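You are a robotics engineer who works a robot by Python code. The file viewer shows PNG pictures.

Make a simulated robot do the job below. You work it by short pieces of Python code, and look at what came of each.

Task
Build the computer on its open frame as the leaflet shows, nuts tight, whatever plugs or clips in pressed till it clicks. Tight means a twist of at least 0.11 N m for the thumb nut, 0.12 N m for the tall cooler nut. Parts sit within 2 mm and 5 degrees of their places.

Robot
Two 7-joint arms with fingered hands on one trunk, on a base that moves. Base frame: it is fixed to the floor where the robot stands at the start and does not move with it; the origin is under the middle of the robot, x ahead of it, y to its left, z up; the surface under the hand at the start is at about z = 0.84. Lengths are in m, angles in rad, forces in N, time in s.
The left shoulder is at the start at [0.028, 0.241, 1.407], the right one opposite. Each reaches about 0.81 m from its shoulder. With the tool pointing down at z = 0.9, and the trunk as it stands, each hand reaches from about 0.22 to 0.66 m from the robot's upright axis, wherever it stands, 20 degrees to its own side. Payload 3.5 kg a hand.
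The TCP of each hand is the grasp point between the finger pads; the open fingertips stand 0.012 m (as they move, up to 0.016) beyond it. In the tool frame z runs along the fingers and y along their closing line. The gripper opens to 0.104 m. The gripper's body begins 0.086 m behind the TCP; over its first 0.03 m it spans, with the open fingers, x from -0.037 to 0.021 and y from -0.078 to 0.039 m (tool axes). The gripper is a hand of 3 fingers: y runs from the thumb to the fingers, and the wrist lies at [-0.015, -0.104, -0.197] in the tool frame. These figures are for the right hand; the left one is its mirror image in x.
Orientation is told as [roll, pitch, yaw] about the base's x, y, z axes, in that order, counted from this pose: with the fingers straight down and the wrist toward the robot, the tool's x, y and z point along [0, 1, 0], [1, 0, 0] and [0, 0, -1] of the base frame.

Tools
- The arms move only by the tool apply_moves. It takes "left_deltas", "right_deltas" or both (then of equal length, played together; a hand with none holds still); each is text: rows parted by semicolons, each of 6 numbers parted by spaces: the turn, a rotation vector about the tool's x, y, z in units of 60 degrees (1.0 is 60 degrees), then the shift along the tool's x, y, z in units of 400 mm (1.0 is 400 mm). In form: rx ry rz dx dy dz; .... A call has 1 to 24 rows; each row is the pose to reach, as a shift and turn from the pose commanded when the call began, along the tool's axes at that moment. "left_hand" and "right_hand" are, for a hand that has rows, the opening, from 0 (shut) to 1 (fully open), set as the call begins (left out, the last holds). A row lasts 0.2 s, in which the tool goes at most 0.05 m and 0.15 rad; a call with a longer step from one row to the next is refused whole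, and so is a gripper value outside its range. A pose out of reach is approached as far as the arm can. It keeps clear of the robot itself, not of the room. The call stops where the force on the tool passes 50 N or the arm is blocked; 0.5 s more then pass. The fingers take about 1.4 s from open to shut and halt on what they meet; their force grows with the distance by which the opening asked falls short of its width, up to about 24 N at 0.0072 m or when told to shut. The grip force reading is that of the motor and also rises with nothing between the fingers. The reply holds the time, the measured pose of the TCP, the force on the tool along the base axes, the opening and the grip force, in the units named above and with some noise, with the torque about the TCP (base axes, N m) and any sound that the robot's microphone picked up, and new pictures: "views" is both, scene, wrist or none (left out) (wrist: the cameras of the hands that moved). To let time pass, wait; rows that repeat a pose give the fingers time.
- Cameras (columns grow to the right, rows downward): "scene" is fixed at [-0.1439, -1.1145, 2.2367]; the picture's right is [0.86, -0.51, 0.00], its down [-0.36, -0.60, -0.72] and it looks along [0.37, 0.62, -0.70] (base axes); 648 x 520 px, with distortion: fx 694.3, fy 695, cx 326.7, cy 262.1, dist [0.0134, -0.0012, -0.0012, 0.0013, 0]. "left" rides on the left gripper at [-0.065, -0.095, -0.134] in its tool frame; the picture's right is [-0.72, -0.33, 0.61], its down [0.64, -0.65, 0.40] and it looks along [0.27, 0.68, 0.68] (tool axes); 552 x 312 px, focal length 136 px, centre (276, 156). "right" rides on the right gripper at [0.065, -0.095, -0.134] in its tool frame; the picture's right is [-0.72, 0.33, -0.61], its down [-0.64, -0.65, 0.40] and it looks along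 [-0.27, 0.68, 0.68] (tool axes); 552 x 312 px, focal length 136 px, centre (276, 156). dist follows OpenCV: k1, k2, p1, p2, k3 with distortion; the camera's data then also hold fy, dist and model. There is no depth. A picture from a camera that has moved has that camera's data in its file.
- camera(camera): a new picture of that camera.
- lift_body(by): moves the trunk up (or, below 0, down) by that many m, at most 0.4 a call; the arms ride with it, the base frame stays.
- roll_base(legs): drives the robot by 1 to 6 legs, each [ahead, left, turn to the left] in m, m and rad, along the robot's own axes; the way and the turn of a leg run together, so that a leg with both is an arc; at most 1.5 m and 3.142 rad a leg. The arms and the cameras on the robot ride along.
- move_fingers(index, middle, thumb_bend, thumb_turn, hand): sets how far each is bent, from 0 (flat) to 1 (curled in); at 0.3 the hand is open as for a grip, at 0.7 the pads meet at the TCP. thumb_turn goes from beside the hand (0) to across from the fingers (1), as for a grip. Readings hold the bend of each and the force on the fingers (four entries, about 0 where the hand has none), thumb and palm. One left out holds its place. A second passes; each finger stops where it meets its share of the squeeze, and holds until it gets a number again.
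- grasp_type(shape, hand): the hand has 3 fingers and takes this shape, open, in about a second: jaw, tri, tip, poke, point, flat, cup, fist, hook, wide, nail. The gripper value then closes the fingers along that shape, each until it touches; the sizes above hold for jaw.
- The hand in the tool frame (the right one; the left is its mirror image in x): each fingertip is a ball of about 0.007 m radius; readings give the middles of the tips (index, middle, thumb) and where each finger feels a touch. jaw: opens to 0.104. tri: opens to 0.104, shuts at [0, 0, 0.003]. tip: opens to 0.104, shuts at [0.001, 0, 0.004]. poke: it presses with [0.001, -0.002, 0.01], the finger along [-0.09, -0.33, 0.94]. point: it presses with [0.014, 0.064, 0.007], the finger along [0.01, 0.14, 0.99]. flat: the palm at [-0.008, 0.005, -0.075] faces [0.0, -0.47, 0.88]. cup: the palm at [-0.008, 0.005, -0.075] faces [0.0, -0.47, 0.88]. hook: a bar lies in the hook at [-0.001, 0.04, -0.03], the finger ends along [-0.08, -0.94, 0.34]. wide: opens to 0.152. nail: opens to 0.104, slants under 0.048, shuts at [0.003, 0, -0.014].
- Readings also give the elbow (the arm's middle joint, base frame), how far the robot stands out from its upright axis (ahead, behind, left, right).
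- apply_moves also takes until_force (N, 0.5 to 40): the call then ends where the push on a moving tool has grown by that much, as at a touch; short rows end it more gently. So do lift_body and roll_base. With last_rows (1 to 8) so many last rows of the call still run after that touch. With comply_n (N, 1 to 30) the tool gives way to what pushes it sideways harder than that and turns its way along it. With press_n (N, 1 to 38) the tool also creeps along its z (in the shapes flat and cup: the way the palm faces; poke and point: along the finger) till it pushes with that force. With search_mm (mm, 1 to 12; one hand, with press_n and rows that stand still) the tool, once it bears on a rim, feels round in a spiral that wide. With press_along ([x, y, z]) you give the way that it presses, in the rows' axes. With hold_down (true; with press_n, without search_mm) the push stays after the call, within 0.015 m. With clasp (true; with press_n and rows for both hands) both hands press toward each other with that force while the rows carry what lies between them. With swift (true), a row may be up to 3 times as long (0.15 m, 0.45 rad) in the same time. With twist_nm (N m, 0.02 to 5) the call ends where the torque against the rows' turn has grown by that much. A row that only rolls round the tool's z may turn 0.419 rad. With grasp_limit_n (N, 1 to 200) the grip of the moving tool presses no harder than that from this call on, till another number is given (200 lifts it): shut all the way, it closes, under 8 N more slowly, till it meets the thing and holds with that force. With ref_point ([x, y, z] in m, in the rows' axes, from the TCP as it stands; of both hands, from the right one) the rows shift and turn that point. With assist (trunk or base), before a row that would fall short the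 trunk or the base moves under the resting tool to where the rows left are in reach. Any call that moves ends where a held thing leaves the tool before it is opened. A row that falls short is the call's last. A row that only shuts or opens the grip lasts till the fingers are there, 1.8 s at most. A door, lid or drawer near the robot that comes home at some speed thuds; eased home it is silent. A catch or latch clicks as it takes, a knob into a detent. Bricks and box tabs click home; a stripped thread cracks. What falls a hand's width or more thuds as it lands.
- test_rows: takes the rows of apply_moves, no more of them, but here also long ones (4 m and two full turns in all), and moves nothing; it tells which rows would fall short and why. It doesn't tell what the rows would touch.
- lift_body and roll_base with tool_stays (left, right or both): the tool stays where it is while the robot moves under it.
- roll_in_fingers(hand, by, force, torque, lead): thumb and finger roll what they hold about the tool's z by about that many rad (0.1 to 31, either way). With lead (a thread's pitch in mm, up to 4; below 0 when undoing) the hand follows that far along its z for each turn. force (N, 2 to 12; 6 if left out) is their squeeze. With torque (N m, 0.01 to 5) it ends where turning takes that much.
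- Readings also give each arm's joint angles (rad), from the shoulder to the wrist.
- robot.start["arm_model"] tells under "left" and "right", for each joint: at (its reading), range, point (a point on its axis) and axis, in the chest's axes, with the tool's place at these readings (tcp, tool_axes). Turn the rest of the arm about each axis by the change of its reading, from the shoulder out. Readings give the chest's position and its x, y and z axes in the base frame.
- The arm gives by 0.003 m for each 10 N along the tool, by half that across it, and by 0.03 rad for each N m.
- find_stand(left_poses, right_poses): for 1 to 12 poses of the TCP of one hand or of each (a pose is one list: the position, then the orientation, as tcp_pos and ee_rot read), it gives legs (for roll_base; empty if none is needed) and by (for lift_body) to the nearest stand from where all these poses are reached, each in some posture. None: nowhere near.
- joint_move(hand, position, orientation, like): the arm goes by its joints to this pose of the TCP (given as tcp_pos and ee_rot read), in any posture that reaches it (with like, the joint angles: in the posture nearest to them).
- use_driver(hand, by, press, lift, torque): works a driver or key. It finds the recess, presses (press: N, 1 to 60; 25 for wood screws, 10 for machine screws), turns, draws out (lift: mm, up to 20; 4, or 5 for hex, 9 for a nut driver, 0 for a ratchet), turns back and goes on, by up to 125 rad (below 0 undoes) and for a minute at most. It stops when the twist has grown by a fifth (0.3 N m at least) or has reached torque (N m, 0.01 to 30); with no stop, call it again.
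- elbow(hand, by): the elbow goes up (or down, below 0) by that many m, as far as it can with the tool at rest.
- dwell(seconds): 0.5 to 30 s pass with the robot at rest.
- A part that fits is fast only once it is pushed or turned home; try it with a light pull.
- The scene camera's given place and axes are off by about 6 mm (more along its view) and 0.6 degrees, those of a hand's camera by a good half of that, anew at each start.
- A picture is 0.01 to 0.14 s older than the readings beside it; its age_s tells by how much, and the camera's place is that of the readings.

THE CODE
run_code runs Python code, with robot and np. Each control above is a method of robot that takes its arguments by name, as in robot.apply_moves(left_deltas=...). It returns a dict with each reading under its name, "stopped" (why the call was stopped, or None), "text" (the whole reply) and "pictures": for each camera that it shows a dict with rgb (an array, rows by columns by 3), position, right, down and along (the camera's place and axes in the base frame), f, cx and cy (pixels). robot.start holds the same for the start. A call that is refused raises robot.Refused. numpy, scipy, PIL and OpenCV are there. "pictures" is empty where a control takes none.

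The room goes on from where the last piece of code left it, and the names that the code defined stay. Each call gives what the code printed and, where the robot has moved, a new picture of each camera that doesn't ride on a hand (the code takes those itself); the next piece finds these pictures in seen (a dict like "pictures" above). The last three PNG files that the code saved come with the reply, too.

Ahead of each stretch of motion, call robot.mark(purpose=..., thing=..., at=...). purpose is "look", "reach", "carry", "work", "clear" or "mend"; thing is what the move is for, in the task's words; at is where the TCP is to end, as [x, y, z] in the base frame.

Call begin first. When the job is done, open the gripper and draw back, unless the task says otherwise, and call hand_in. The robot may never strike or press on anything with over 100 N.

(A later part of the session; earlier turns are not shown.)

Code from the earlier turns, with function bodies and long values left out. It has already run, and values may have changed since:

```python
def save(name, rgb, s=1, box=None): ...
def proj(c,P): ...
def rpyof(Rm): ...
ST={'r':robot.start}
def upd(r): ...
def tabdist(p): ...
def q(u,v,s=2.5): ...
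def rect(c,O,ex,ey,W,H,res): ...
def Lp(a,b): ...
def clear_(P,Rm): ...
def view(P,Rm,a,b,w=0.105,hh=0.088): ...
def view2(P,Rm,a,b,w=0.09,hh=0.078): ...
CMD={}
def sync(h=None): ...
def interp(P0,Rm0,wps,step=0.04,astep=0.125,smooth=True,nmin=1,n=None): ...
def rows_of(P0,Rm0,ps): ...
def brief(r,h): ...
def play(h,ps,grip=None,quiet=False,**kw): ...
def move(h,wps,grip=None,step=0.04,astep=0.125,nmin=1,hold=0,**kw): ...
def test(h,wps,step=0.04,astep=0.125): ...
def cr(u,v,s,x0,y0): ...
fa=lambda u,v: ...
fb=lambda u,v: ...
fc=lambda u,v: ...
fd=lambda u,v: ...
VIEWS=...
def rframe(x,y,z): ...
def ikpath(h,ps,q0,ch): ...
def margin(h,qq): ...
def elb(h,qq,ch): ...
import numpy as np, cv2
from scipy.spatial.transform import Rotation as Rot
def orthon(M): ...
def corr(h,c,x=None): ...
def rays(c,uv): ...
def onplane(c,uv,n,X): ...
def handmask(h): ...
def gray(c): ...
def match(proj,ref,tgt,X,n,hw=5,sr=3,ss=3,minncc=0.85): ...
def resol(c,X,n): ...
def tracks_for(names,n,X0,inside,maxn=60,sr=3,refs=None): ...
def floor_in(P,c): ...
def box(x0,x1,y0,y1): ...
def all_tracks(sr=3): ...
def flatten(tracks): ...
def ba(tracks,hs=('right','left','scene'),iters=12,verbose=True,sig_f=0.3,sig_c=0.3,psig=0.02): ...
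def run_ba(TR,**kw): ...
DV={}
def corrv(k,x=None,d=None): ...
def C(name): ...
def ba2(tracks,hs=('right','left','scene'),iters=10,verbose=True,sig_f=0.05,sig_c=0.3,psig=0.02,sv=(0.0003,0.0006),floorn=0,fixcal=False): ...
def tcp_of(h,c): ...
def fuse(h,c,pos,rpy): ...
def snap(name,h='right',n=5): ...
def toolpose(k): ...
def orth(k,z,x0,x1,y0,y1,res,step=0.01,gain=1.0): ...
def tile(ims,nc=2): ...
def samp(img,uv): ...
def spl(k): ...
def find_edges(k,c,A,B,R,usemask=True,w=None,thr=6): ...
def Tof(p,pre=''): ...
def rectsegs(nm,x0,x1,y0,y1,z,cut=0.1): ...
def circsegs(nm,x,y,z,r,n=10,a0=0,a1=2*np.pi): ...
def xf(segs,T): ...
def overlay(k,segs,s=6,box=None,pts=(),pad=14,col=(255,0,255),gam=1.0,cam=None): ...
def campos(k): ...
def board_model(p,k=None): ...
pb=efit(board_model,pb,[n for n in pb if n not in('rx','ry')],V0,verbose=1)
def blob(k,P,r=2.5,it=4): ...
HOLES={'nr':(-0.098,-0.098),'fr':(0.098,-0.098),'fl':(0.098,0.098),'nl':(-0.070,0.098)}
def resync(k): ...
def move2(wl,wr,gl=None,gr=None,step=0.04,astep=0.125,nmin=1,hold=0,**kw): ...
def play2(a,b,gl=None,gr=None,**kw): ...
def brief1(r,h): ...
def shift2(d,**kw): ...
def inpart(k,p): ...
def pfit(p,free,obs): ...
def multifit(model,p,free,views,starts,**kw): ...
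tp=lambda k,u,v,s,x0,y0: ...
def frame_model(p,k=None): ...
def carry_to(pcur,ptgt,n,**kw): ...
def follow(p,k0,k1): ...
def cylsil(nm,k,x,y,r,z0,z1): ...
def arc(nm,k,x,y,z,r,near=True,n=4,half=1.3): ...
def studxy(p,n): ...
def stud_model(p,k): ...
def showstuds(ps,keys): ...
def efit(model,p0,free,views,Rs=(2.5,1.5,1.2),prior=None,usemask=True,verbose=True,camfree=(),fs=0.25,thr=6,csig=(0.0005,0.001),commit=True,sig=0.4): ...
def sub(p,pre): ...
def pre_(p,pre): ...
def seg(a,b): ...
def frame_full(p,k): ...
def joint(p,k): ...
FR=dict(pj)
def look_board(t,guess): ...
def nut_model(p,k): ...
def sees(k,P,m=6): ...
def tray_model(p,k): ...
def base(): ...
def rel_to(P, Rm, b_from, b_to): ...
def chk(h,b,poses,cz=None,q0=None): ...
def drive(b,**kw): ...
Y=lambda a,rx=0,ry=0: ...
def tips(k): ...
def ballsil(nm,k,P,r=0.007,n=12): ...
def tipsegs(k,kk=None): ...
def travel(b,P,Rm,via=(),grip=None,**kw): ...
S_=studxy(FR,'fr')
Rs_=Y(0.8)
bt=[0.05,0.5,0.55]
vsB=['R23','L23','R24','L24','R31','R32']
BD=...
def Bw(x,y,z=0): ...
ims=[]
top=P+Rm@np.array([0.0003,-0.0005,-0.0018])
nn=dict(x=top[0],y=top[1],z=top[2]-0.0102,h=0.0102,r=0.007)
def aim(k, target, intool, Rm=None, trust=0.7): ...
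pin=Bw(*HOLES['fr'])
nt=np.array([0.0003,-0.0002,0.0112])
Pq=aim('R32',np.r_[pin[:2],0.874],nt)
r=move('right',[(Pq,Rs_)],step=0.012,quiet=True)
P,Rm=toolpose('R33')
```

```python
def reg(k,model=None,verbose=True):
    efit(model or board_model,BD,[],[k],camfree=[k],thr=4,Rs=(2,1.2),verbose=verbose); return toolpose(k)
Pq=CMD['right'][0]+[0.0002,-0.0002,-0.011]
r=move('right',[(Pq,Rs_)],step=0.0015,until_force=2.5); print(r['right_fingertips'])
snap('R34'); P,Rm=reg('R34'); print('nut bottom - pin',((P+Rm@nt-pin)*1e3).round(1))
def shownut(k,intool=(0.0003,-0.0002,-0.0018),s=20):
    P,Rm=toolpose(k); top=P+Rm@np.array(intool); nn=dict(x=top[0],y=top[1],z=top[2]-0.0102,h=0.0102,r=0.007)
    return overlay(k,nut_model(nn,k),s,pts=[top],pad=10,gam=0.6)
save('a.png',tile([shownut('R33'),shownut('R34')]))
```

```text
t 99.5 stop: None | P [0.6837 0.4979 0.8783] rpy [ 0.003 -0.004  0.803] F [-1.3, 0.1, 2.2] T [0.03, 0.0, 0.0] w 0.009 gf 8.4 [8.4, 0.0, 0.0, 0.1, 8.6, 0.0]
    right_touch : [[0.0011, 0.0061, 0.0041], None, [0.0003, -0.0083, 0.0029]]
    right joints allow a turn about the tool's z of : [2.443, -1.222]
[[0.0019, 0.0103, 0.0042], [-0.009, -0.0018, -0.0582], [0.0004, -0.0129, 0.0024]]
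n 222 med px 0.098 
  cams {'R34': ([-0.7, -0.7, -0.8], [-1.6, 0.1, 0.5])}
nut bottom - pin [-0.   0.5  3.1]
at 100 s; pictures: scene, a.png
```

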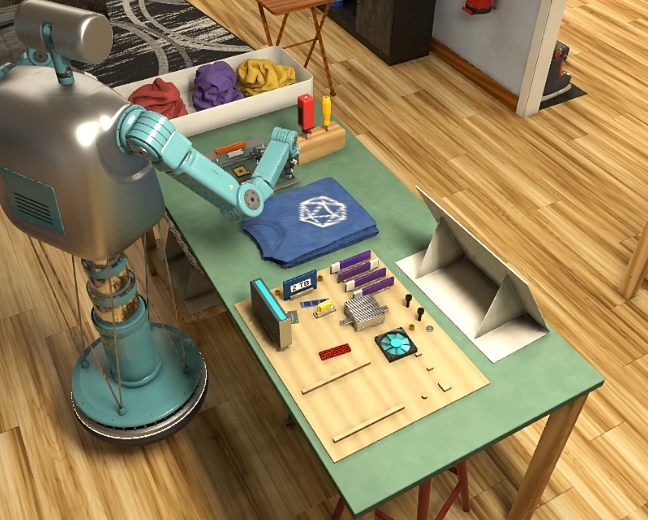

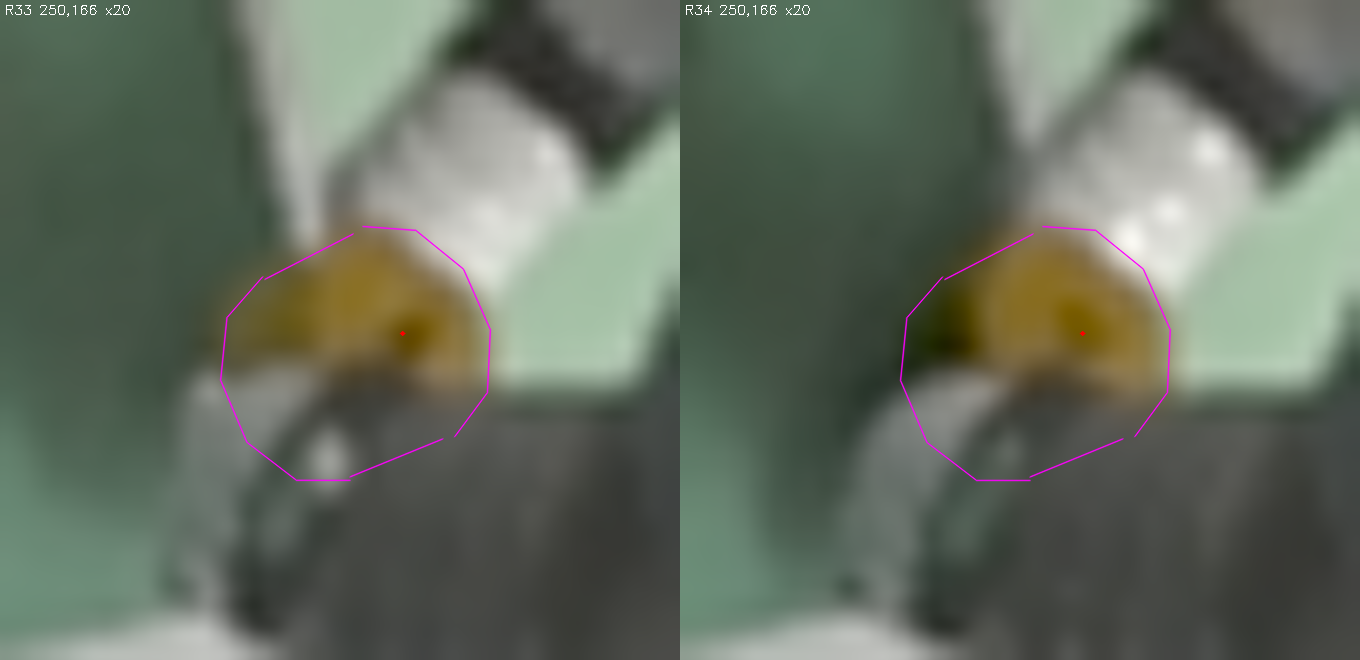

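```python
snap('R34b',n=16); DV['R34b']=DV['R34']
def crop(k,box,s,gam=1.0,gain=1.0):
    im=np.asarray(VIEWS[k][1]['rgb'],np.float32)[box[1]:box[3],box[0]:box[2]]; im=255*(np.clip(im*gain/255,0,1))**gam
    im=np.clip(cv2.resize(im,None,fx=s,fy=s,interpolation=cv2.INTER_LANCZOS4),0,255).astype(np.uint8); cv2.putText(im,'%s %d,%d x%d'%(k,box[0],box[1],s),(4,14),0,0.45,(255,255,255),1); return im
save('a.png',tile([crop(k,(248,166,284,200),14,0.7) for k in ('R31','R33','R34b')],3))
print(CMD['right'][0],ST['r']['text'])
```

```text
[0.6843 0.4957 0.8742] time: 99.5
left_tcp_pos: [0.1987, 0.9034, 1.0499]
left_ee_rot: [0.002, 0.003, -0.171]
left_wrist_force: [-0.1, -0.3, -1.0]
left_ft_torque: [-0.01, -0.03, -0.02]
left_gripper_width: 0.0205
left_finger_force: 0.2
left_shape: jaw
left_bend: [0.62, 0.62, 0.62, 1.0]
left_finger forces: [0.0, 0.0, 0.0, 0.0, 0.0, 0.1]
left_fingertips: [[-0.0057, 0.018, 0.0041], [0.0118, 0.0177, 0.0039], [0.0011, -0.0177, 0.0033]]
left_joint angles: [0.099, 0.764, 0.244, 2.449, 1.194, -1.676, -0.084]
left_elbow: [-0.1142, 0.924, 1.0677]
right_tcp_pos: [0.6837, 0.4979, 0.8783]
right_ee_rot: [0.003, -0.004, 0.803]
right_wrist_force: [-1.3, 0.1, 2.2]
right_ft_torque: [0.03, 0.0, 0.0]
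right_gripper_width: 0.009
right_finger_force: 8.4
right_shape: tip
right_bend: [0.66, 1.0, 0.66, 1.0]
right_finger forces: [8.4, 0.0, 0.0, 0.1, 8.6, 0.0]
right_fingertips: [[0.0019, 0.0103, 0.0042], [-0.009, -0.0018, -0.0582], [0.0004, -0.0129, 0.0024]]
right_touch: [[0.0011, 0.0061, 0.0041], -, [0.0003, -0.0083, 0.0029]]
right_joint angles: [0.445, 0.569, -0.248, 1.501, 0.686, -1.094, -0.094]
right_elbow: [0.4024, 0.2401, 1.0483]
right joints allow a turn about the tool's z of: [2.443, -1.222]
trunk travel left (down, up): [-0.375, 0.379]
robot x, y, heading: [0.0551, 0.4904, 0.545]
stands out: [0.587, 0.24, 0.53, 0.466]
chest position: [0.0759, 0.5068, 1.2819]
chest axes: [[0.8518, 0.5184, -0.0751], [-0.5199, 0.8542, -0.0002], [0.0641, 0.0392, 0.9972]]
at 100 s; pictures: a.png
```

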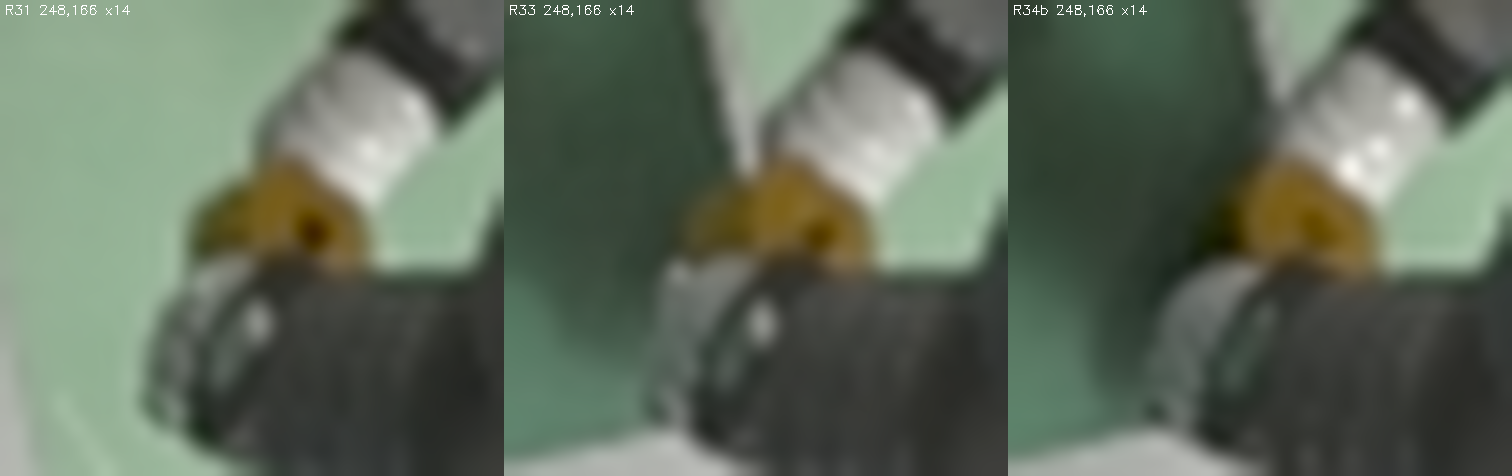

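```python
robot.mark(purpose='work',thing='thumb nut',at=[float(pin[0]),float(pin[1]),0.875])
r=upd(robot.roll_in_fingers(hand='right',by=12.5,force=6,torque=0.14,lead=0.7)); brief(r,'right'); print(r['right_fingertips']); sync('right')
snap('R35',n=10); P,Rm=reg('R35'); print(P)
nn=efit(nut_model,dict(x=pin[0],y=pin[1],z=0.868,h=0.0102,r=0.007),['z'],['R35'],usemask=False)
save('a.png',tile([crop('R35',(244,162,288,204),14,0.7),overlay('R35',nut_model(nn,'R35'),14,box=(244,162,288,204),pts=[[pin[0],pin[1],nn['z']+0.0102]],gam=0.7)],3))
```

```text
t 133.6 stop: None | P [0.6844 0.496  0.8743] rpy [ 0.001 -0.002  0.803] F [0.0, -0.9, 1.3] T [-0.02, 0.01, 0.02] w 0.016 gf 0.0 [0.9, 0.1, 0.0, 0.0, 0.0, 0.0]
    right_touch : [[0.0102, 0.0158, 0.012], None, None]
    fingers rolled : 12.584
    strokes : 17
[[0.0055, 0.0136, 0.0044], [-0.0092, -0.0033, -0.0516], [-0.0043, -0.0158, 0.0031]]
n 224 med px 0.104 
  cams {'R35': ([-1.0, -0.3, 0.1], [-0.7, 0.4, 0.3])}
[0.6838 0.4959 0.8748]
n 24 med px 0.261 z=0.8670(0.3)
at 134 s; pictures: scene, a.png
```

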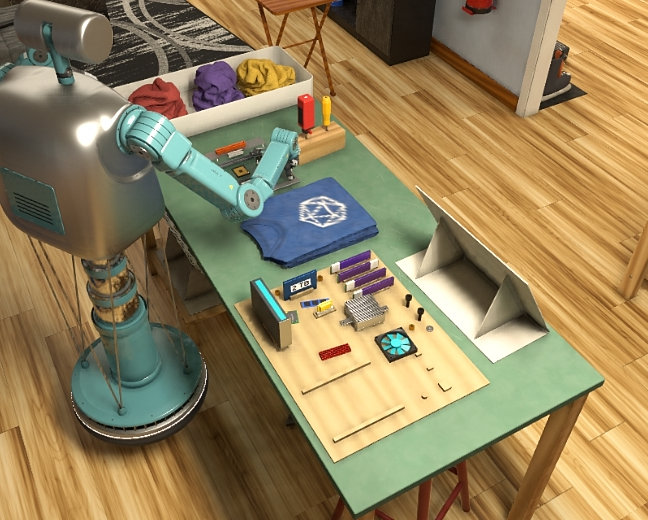

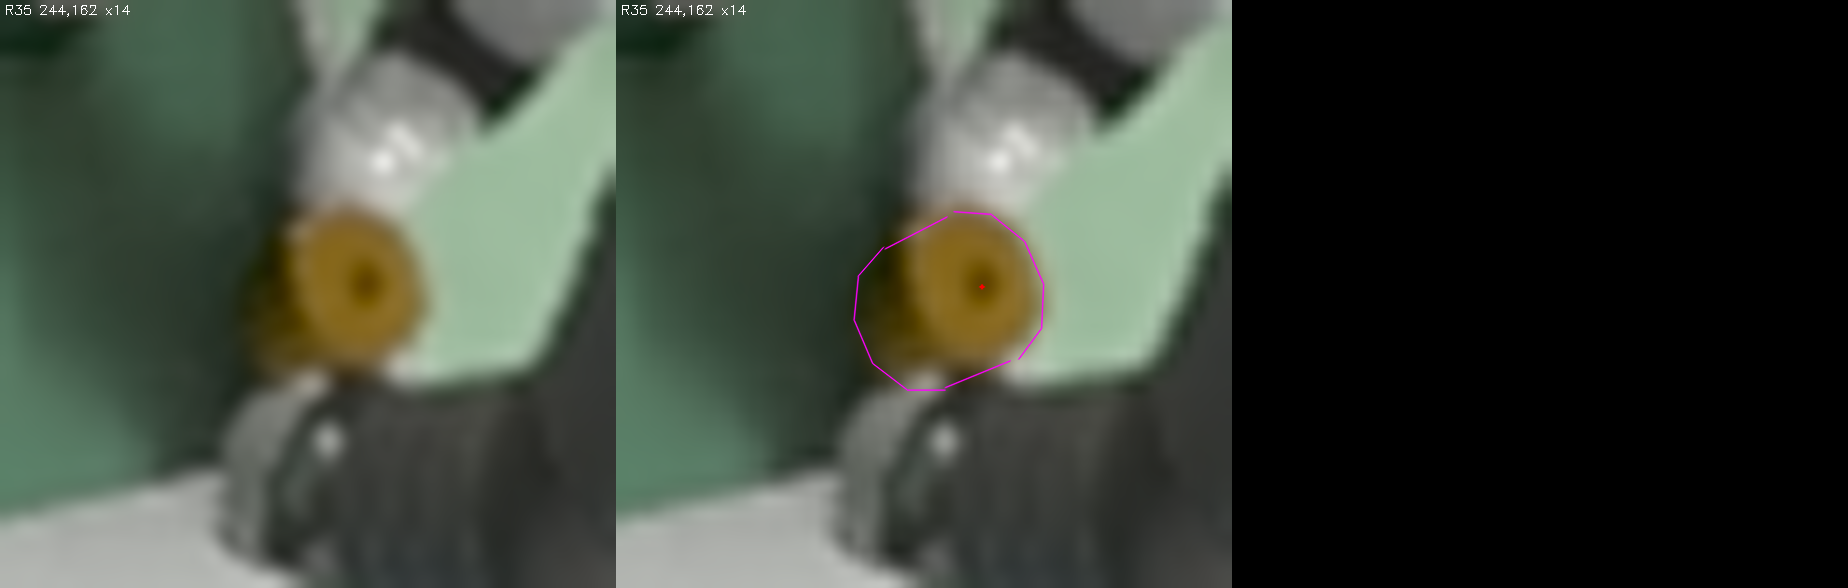

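```python
resync('R35')
r=move('right',[(np.r_[pin[:2]+[0.0002,0.0002],0.8762],Rs_)],quiet=True,grasp_limit_n=200)
r=upd(robot.roll_in_fingers(hand='right',by=19,force=6,torque=0.14,lead=0.3)); brief(r,'right'); print(r['right_fingertips']); sync('right')
snap('R36',n=10); P,Rm=reg('R36'); print(P)
nn=efit(nut_model,dict(x=pin[0],y=pin[1],z=0.866,h=0.0102,r=0.007),['z'],['R36'],usemask=False)
save('a.png',tile([crop('R36',(244,162,288,204),14,0.7),overlay('R36',nut_model(nn,'R36'),14,box=(244,162,288,204),pts=[[pin[0],pin[1],nn['z']+0.0102]],gam=0.7)],2))
```

```text
t 209.8 stop: None | P [0.6898 0.5012 0.8741] rpy [ 0.019 -0.001 -0.642] F [1.1, -0.2, 6.8] T [0.07, 0.08, 0.0] w 0.0207 gf 0.2 [0.0, 0.0, 0.0, 0.1, 6.6, 0.0]
    left_mean force : [0.04, -0.01, 0.1]
    right_mean force : [1.39, -0.24, 5.46]
    right_touch : [None, None, [0.0044, -0.0225, 0.012]]
    fingers rolled : 14.294
    strokes : 20
[[0.0003, 0.0176, 0.0049], [-0.0093, -0.0037, -0.0484], [-0.0002, -0.0203, 0.0037]]
n 79 med px 0.292 
  cams {'R36': ([-0.2, 0.0, 0.1], [-0.3, 0.2, 0.6])}
[0.6896 0.5015 0.8746]
n 17 med px 0.291 z=0.8671(0.6)
at 210 s; pictures: scene, a.png
```

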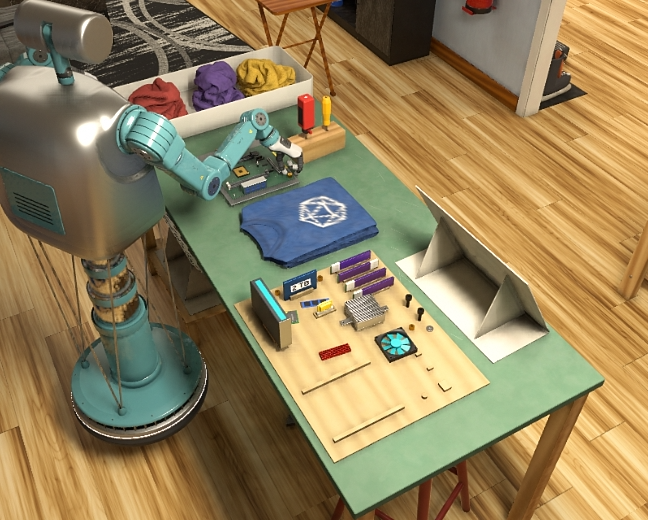

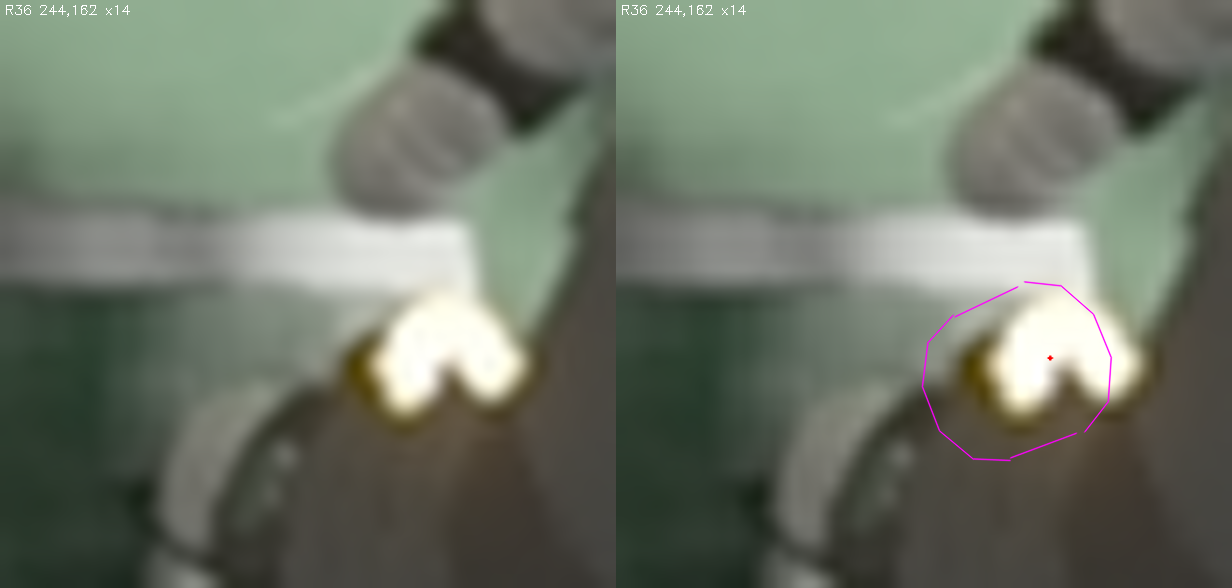

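```python
print(r['text']); print([k for k in r.keys()])
save('a.png',VIEWS['R36'][1]['rgb'],2.5)
```

```text
time: 209.8
left_tcp_pos: [0.1985, 0.9032, 1.0499]
left_ee_rot: [0.002, 0.003, -0.171]
left_wrist_force: [0.7, -0.3, 0.5]
left_mean force: [0.04, -0.01, 0.1]
left_ft_torque: [0.0, 0.01, -0.02]
left_gripper_width: 0.0205
left_finger_force: 0.0
left_shape: jaw
left_bend: [0.62, 0.62, 0.62, 1.0]
left_finger forces: [0.0, 0.0, 0.0, 0.0, 0.0, 0.1]
left_fingertips: [[-0.0057, 0.018, 0.0041], [0.0118, 0.0177, 0.0039], [0.0011, -0.0177, 0.0033]]
left_joint angles: [0.099, 0.764, 0.244, 2.449, 1.194, -1.676, -0.084]
left_elbow: [-0.1142, 0.924, 1.0677]
right_tcp_pos: [0.6898, 0.5012, 0.8741]
right_ee_rot: [0.019, -0.001, -0.642]
right_wrist_force: [1.1, -0.2, 6.8]
right_mean force: [1.39, -0.24, 5.46]
right_ft_torque: [0.07, 0.08, 0.0]
right_gripper_width: 0.0207
right_finger_force: 0.2
right_shape: tip
right_bend: [0.61, 0.93, 0.61, 1.0]
right_finger forces: [0.0, 0.0, 0.0, 0.1, 6.6, 0.0]
right_fingertips: [[0.0003, 0.0176, 0.0049], [-0.0093, -0.0037, -0.0484], [-0.0002, -0.0203, 0.0037]]
right_touch: [-, -, [0.0044, -0.0225, 0.012]]
right_joint angles: [0.571, -0.042, 0.031, 1.333, -0.634, -1.531, 1.11]
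right_elbow: [0.3566, 0.4103, 1.0297]
trunk travel left (down, up): [-0.375, 0.379]
robot x, y, heading: [0.0551, 0.4904, 0.545]
stands out: [0.583, 0.24, 0.53, 0.371]
chest position: [0.0757, 0.5066, 1.2819]
chest axes: [[0.8518, 0.5185, -0.0749], [-0.5199, 0.8542, -0.0001], [0.0639, 0.039, 0.9972]]
fingers rolled: 14.294
strokes: 20
['stopped', 'text', 'time', 'left_tcp_pos', 'left_ee_rot', 'left_wrist_force', 'left_mean force', 'left_ft_torque', 'left_gripper_width', 'left_finger_force', 'left_shape', 'left_bend', 'left_finger forces', 'left_fingertips', 'left_joint angles', 'left_elbow', 'right_tcp_pos', 'right_ee_rot', 'right_wrist_force', 'right_mean force', 'right_ft_torque', 'right_gripper_width', 'right_finger_force', 'right_shape', 'right_bend', 'right_finger forces', 'right_fingertips', 'right_touch', 'right_joint angles', 'right_elbow', 'trunk travel left (down, up)', 'robot x, y, heading', 'stands out', 'chest position', 'chest axes', 'fingers rolled', 'strokes', 'pictures']
at 210 s; pictures: a.png
```

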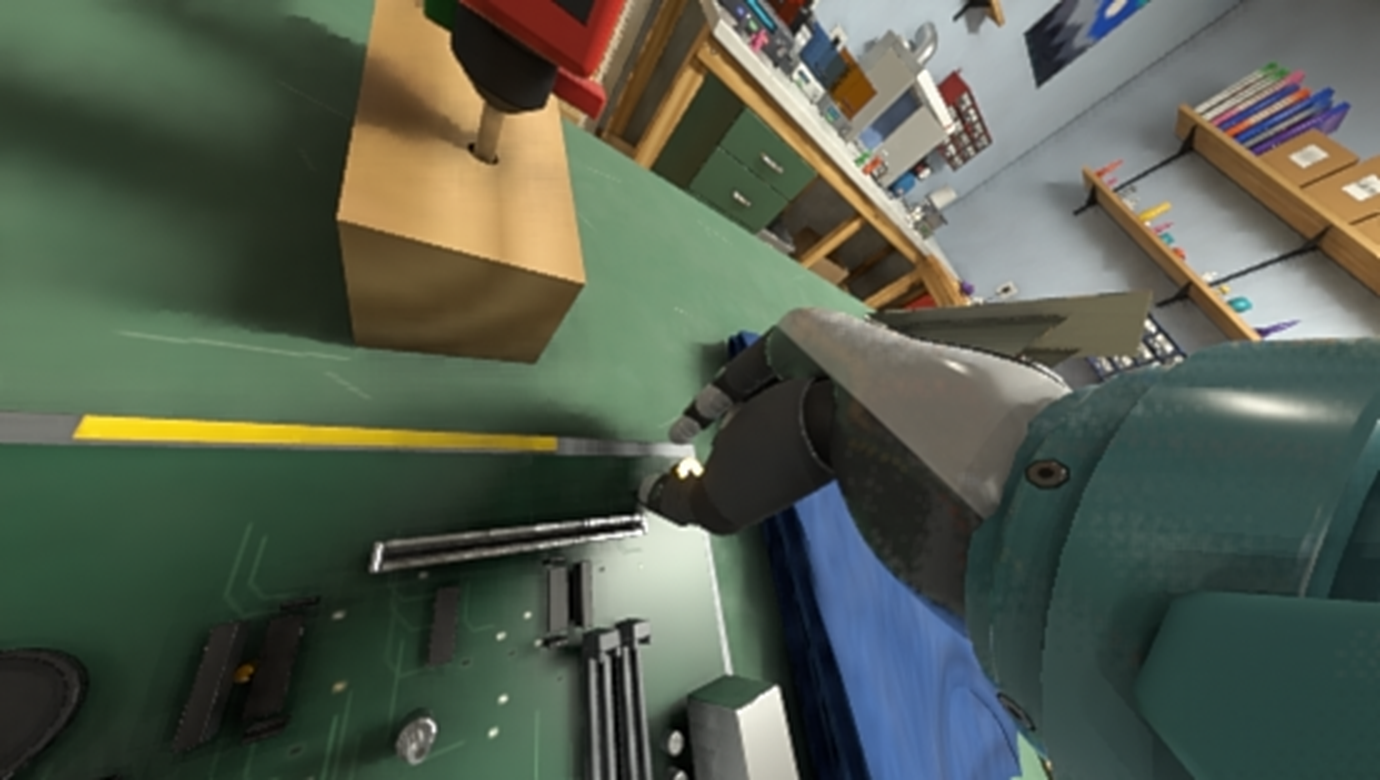

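```python
robot.mark(purpose='mend',thing='thumb nut',at=[float(pin[0]),float(pin[1]),0.876])
P,Rm=CMD['right']
r=move('right',[(P+[0,0,0.018],Rm),(np.r_[pin[:2],0.905],Y(0.9))],step=0.02,astep=0.14)
r=upd(robot.grasp_type(shape='tri',hand='right')); print(r['right_fingertips'],r['right_gripper_width'])
snap('R37',n=10); P,Rm=reg('R37'); print(P)
nn=efit(nut_model,dict(x=pin[0],y=pin[1],z=0.866,h=0.0102,r=0.007),['z'],['R37'],usemask=False)
n2=efit(nut_model,nn,['x','y','z','h'],['R35','R37'],usemask=False)
u=proj(C('R37'),pin)[0].astype(int); bx=(u[0]-18,u[1]-22,u[0]+24,u[1]+18)
save('a.png',tile([crop('R37',bx,14,0.7),overlay('R37',nut_model(nn,'R37'),14,box=bx,pts=[[pin[0],pin[1],nn['z']+0.0102],pin],gam=0.7)],2))
```

```text
t 212.8 stop: None | P [0.6835 0.4954 0.905 ] rpy [ 0.001 -0.004  0.902] F [-0.7, -0.6, 0.5] T [-0.02, -0.03, -0.04] w 0.0187 gf 0.0 [0.1, 0.0, 0.0, 0.1, 0.0, 0.0]
    right joints allow a turn about the tool's z of : [2.618, -1.222]
[[0.0075, 0.0567, 0.0035], [-0.0091, 0.0539, 0.0036], [0.0002, -0.0586, 0.0017]] 0.0961
n 251 med px 0.171 
  cams {'R37': ([0.7, 1.1, 0.0], [0.5, -1.2, 2.9])}
[0.6842 0.4972 0.9059]
n 24 med px 0.085 z=0.8643(0.3)
n 47 med px 0.18 x=0.6783(1.3) y=0.4945(0.4) z=0.8726(2.1) h=0.0091(0.6)
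at 218 s; pictures: scene, a.png
```

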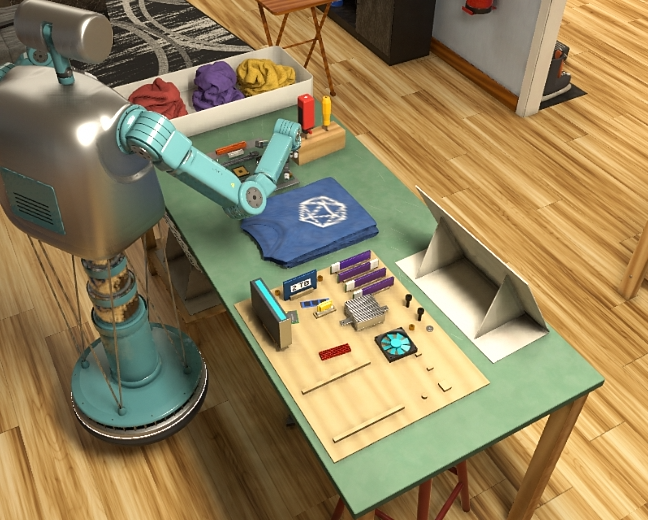

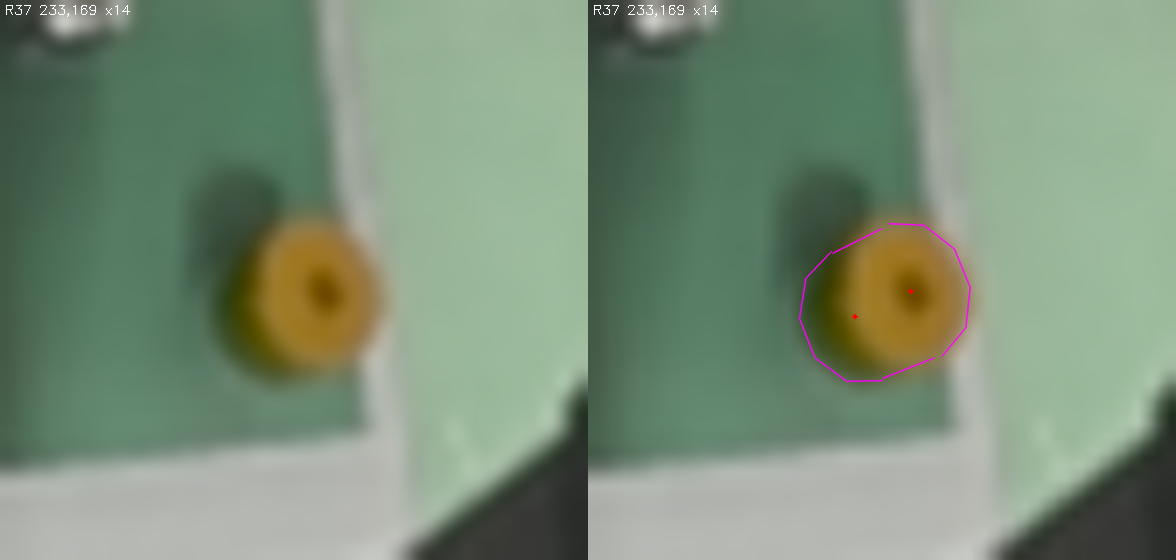

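```python
DV.pop('R37'); snap('S37','scene',6)
for k in ('R37','S37'): efit(board_model,BD,['x','y','a'],[k],thr=4,Rs=(2,1.2),verbose=2 if k=='R37' else 1)
print(toolpose('R37')[0],CMD['right'][0])
save('a.png',overlay('R37',board_model(BD,'R37'),5,box=(60,50,300,240),gam=0.7))
```

```text
n 253 med px 0.091 x=0.5847(0.0) y=0.5927(0.0) a=-0.0143(0.7)
[('R37', 'o-y', 47, -0.05), ('R37', 'o+x', 43, -0.05), ('R37', 'o+y', 59, -0.05), ('R37', 'o-x', 30, -0.05), ('R37', 'g-y', 15, -0.05), ('R37', 'g+x', 9, -0.06), ('R37', 'g+y', 13, 0.02), ('R37', 'g-x', 10, -0.03), ('R37', 'd-y', 4, 0.11), ('R37', 'd+x', 2, -0.04), ('R37', 'd+y', 3, -0.11), ('R37', 'd-x', 2, 0.07), ('R37', 'b0', 2, 0.14), ('R37', 'b1', 2, 0.08), ('R37', 'b2', 2, -0.15), ('R37', 'b3', 2, -0.25), ('R37', 'b4', 2, 0.1), ('R37', 'b5', 2, 0.09), ('R37', 'b6', 2, 0.02), ('R37', 'b7', 2, -0.24)]
n 104 med px 0.211 x=0.5842(0.3) y=0.5924(0.3) a=-0.0138(4.4)
[0.6834 0.4957 0.9057] [0.683 0.496 0.905]
at 223 s; pictures: a.png
```

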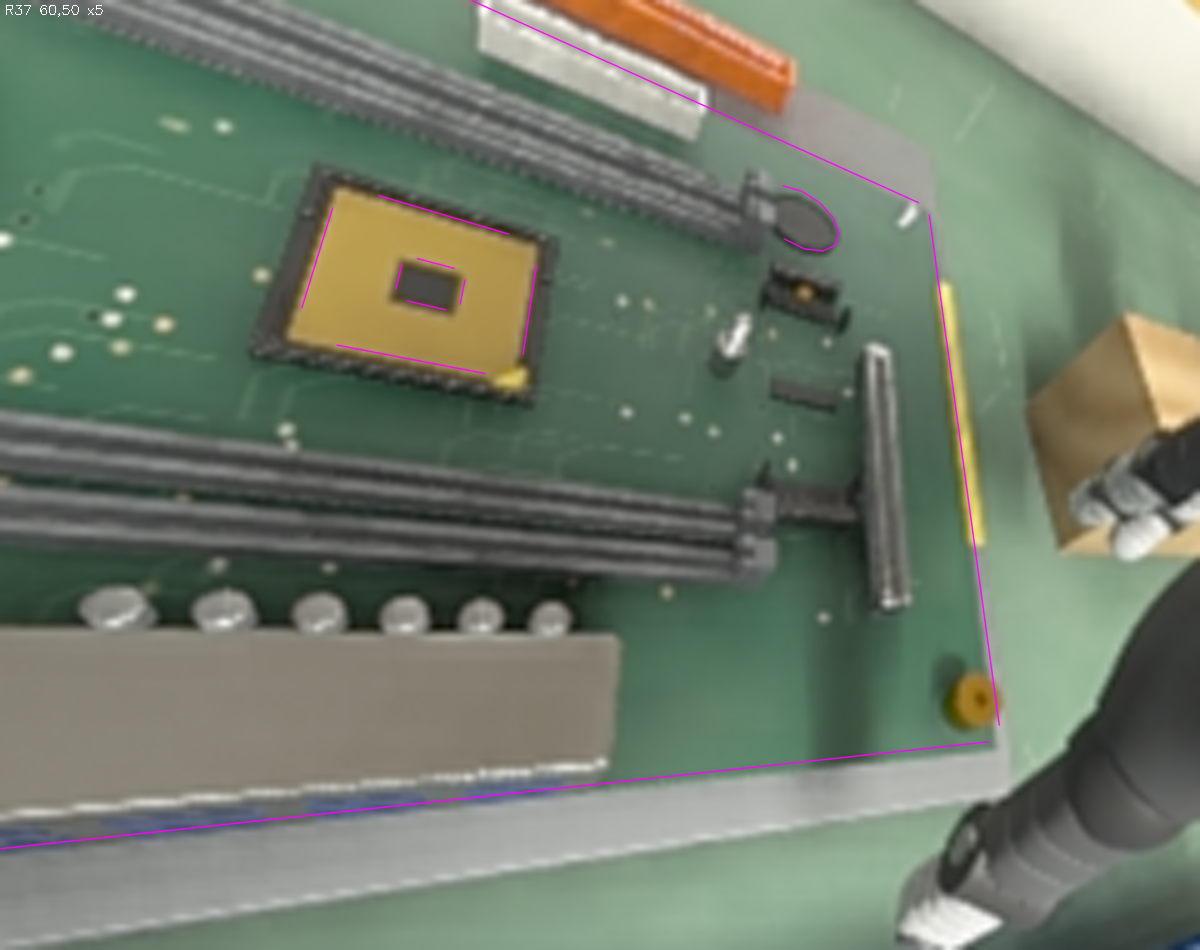

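```python
def locate(ks,free=('x','y','a'),verbose=True):
    global BD
    BD=efit(board_model,BD,list(free),ks,thr=4,Rs=(3,2,1.2),verbose=verbose); return BD
snap('R38',n=8); locate(['R38'])
pin=Bw(*HOLES['fr']); print(pin)
nn=efit(nut_model,dict(x=pin[0],y=pin[1],z=0.865,h=0.0102,r=0.007),['z'],['R38'],usemask=False)
Rs_=Y(0.9)
ct=np.array([-0.0004,-0.001,0])
Pq=aim('R38',np.r_[pin[:2],0.8755],ct,Rs_); Pq[2]=0.8752
r=move('right',[(Pq+[0,0,0.027],Rs_),(Pq+[0,0,0.022],Rs_)],grip=0.22,nmin=5,quiet=True)
r=move('right',[(Pq,Rs_)],step=0.011); print(r['right_fingertips'])
snap('R39'); locate(['R39']); pin=Bw(*HOLES['fr']); P,Rm=toolpose('R39'); print('pin in tool',(Rm.T@(pin-P)*1e3).round(1))
save('a.png',crop('R39',(236,150,296,210),12,0.7))
```

```text
n 253 med px 0.087 x=0.5846(0.0) y=0.5928(0.0) a=-0.0143(0.7)
[0.6812 0.4934 0.8631]
n 24 med px 0.239 z=0.8659(0.4)
t 231.3 stop: None | P [0.6806 0.4966 0.8743] rpy [-0.001 -0.003  0.9  ] F [-0.5, -0.2, -0.8] T [-0.04, -0.03, -0.01] w 0.023 gf 0.0 [0.1, 0.1, 0.1, 0.0, 0.1, 0.0]
    right joints allow a turn about the tool's z of : [2.443, -1.222]
[[0.0096, 0.0184, 0.003], [-0.0092, 0.0184, 0.0044], [-0.0008, -0.0195, 0.003]]
n 215 med px 0.108 x=0.5841(0.0) y=0.5938(0.0) a=-0.0134(0.9)
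pin in tool [-0.8 -0.8 11.6]
at 231 s; pictures: scene, a.png
```

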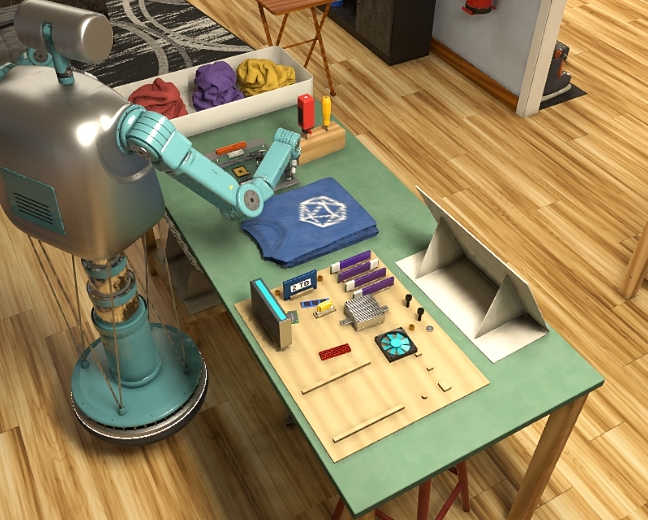

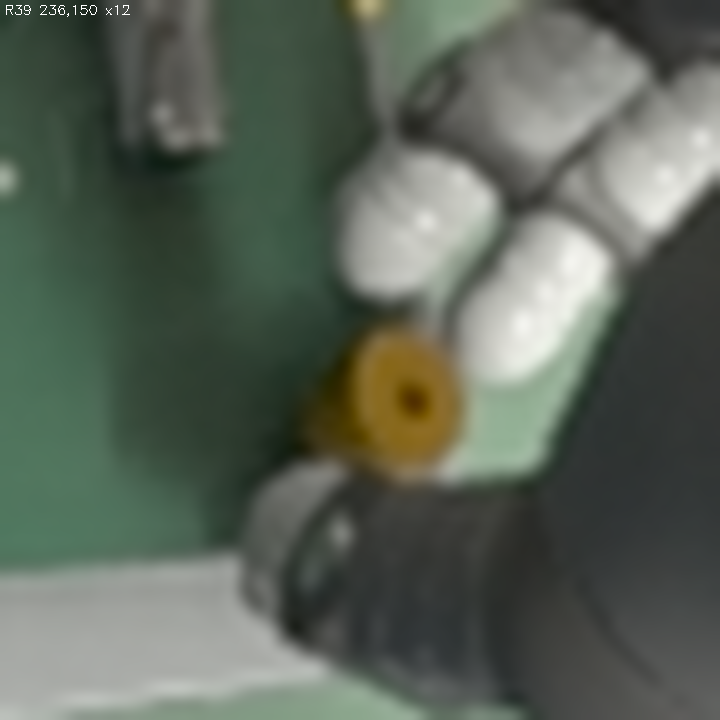

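```python
Pq=CMD['right'][0]+Rs_@np.array([-0.0006,-0.002,-0.0004])
robot.mark(purpose='work',thing='thumb nut',at=Pq.tolist())
r=move('right',[(Pq,Rs_)],grip=0,hold=6,grasp_limit_n=16); print(r['right_fingertips'])
snap('R40'); locate(['R40']); pin=Bw(*HOLES['fr']); P,Rm=toolpose('R40'); print('pin in tool',(Rm.T@(pin-P)*1e3).round(1))
save('a.png',crop('R40',(236,150,296,210),12,0.7))
```

```text
t 233.0 stop: None | P [0.6806 0.4939 0.8744] rpy [-0.001 -0.005  0.903] F [-0.2, 0.6, -0.1] T [0.02, -0.05, 0.08] w 0.0089 gf 15.7 [6.9, 7.0, 0.0, 0.1, 12.5, 0.0]
    left_mean force : [0.05, -0.21, 0.03]
    right_mean force : [0.53, 0.74, 0.03]
    right_touch : [[0.005, 0.0061, 0.0036], [-0.0069, 0.0057, 0.0028], [0.0014, -0.0069, 0.0021]]
    right joints allow a turn about the tool's z of : [2.618, -1.222]
[[0.0083, 0.0084, 0.003], [-0.0102, 0.0074, 0.0034], [0.0, -0.0122, 0.0018]]
n 216 med px 0.159 x=0.5853(0.0) y=0.5934(0.1) a=-0.0145(1.1)
pin in tool [-0.4  0.5 12. ]
at 233 s; pictures: scene, a.png
```

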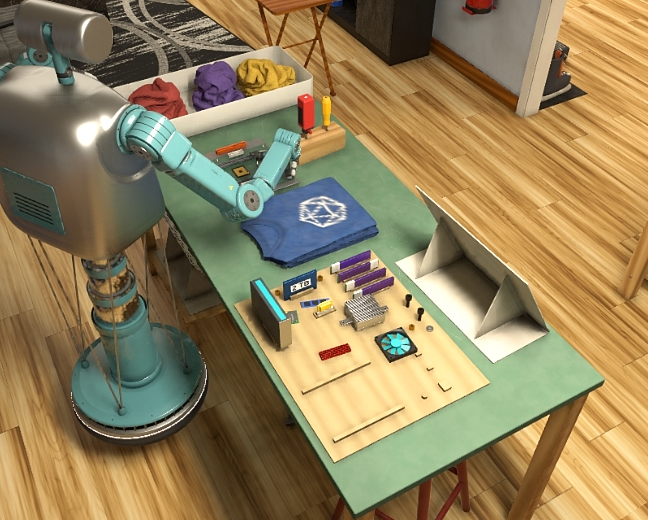

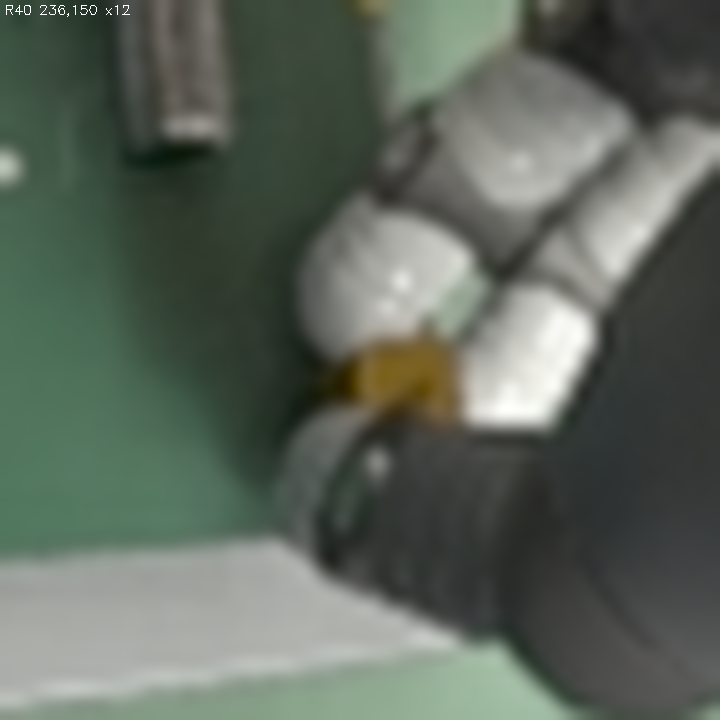

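```python
def turn(ang,axis_tool=(0,0.0005,0),astep=0.04,dz=0,**kw):
    P,Rm=CMD['right']; c_=P+Rm@np.array(axis_tool); n=max(1,int(np.ceil(abs(ang)/astep))); ps=[]
    for i in range(1,n+1):
        D=Rot.from_euler('z',ang*i/n).as_matrix(); ps.append((c_+D@(P-c_)+[0,0,dz*i/n],D@Rm))
    return play('right',ps,**kw)
r=turn(-0.6,twist_nm=0.12); print(r['right_fingertips'])
```

```text
t 236.3 stop: None | P [0.6801 0.4947 0.8748] rpy [ 0.005 -0.005  0.306] F [-1.4, 0.5, -0.3] T [0.0, -0.01, 0.07] w 0.0077 gf 16.0 [8.3, 7.9, 0.0, 0.0, 11.9, 0.1]
    right_touch : [[0.0052, 0.0037, 0.0024], [-0.0069, 0.0034, 0.0033], [-0.0024, -0.0072, 0.0025]]
    right joints allow a turn about the tool's z of : [1.92, -1.745]
[[0.009, 0.0067, 0.0042], [-0.0098, 0.0076, 0.0029], [-0.002, -0.0118, 0.0022]]
at 236 s; pictures: scene
```

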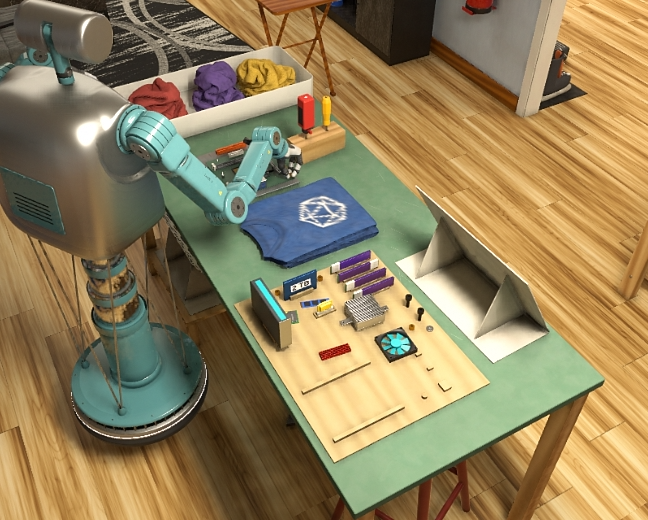

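```python
r=turn(-0.5,twist_nm=0.11,grasp_limit_n=200); print(r['right_fingertips'])
snap('R41'); locate(['R41']); pin=Bw(*HOLES['fr']); P,Rm=toolpose('R41'); print('pin in tool',(Rm.T@(pin-P)*1e3).round(1))
save('a.png',tile([crop('R41',(236,150,296,210),12,0.7),overlay('R41',board_model(BD,'R41'),2,box=(0,0,400,312),gam=0.7)]))
```

```text
t 239.5 stop: None | P [0.6792 0.4922 0.8749] rpy [ 0.003  0.    -0.199] F [-4.7, -3.0, 0.8] T [0.02, -0.04, 0.08] w 0.0051 gf 24.1 [15.8, 4.6, 0.0, 0.0, 19.5, 0.0]
    right_touch : [[0.0061, 0.0065, 0.0042], [-0.0046, 0.001, -0.0004], [0.0, -0.005, 0.0007]]
    right joints allow a turn about the tool's z of : [1.396, -2.269]
[[0.0072, 0.0109, 0.0044], [-0.0099, -0.001, -0.0001], [-0.0017, -0.0099, 0.0014]]
n 135 med px 0.28 x=0.5855(0.0) y=0.5936(0.1) a=-0.0184(1.2)
pin in tool [ 2.   1.6 12.8]
at 239 s; pictures: scene, a.png
```

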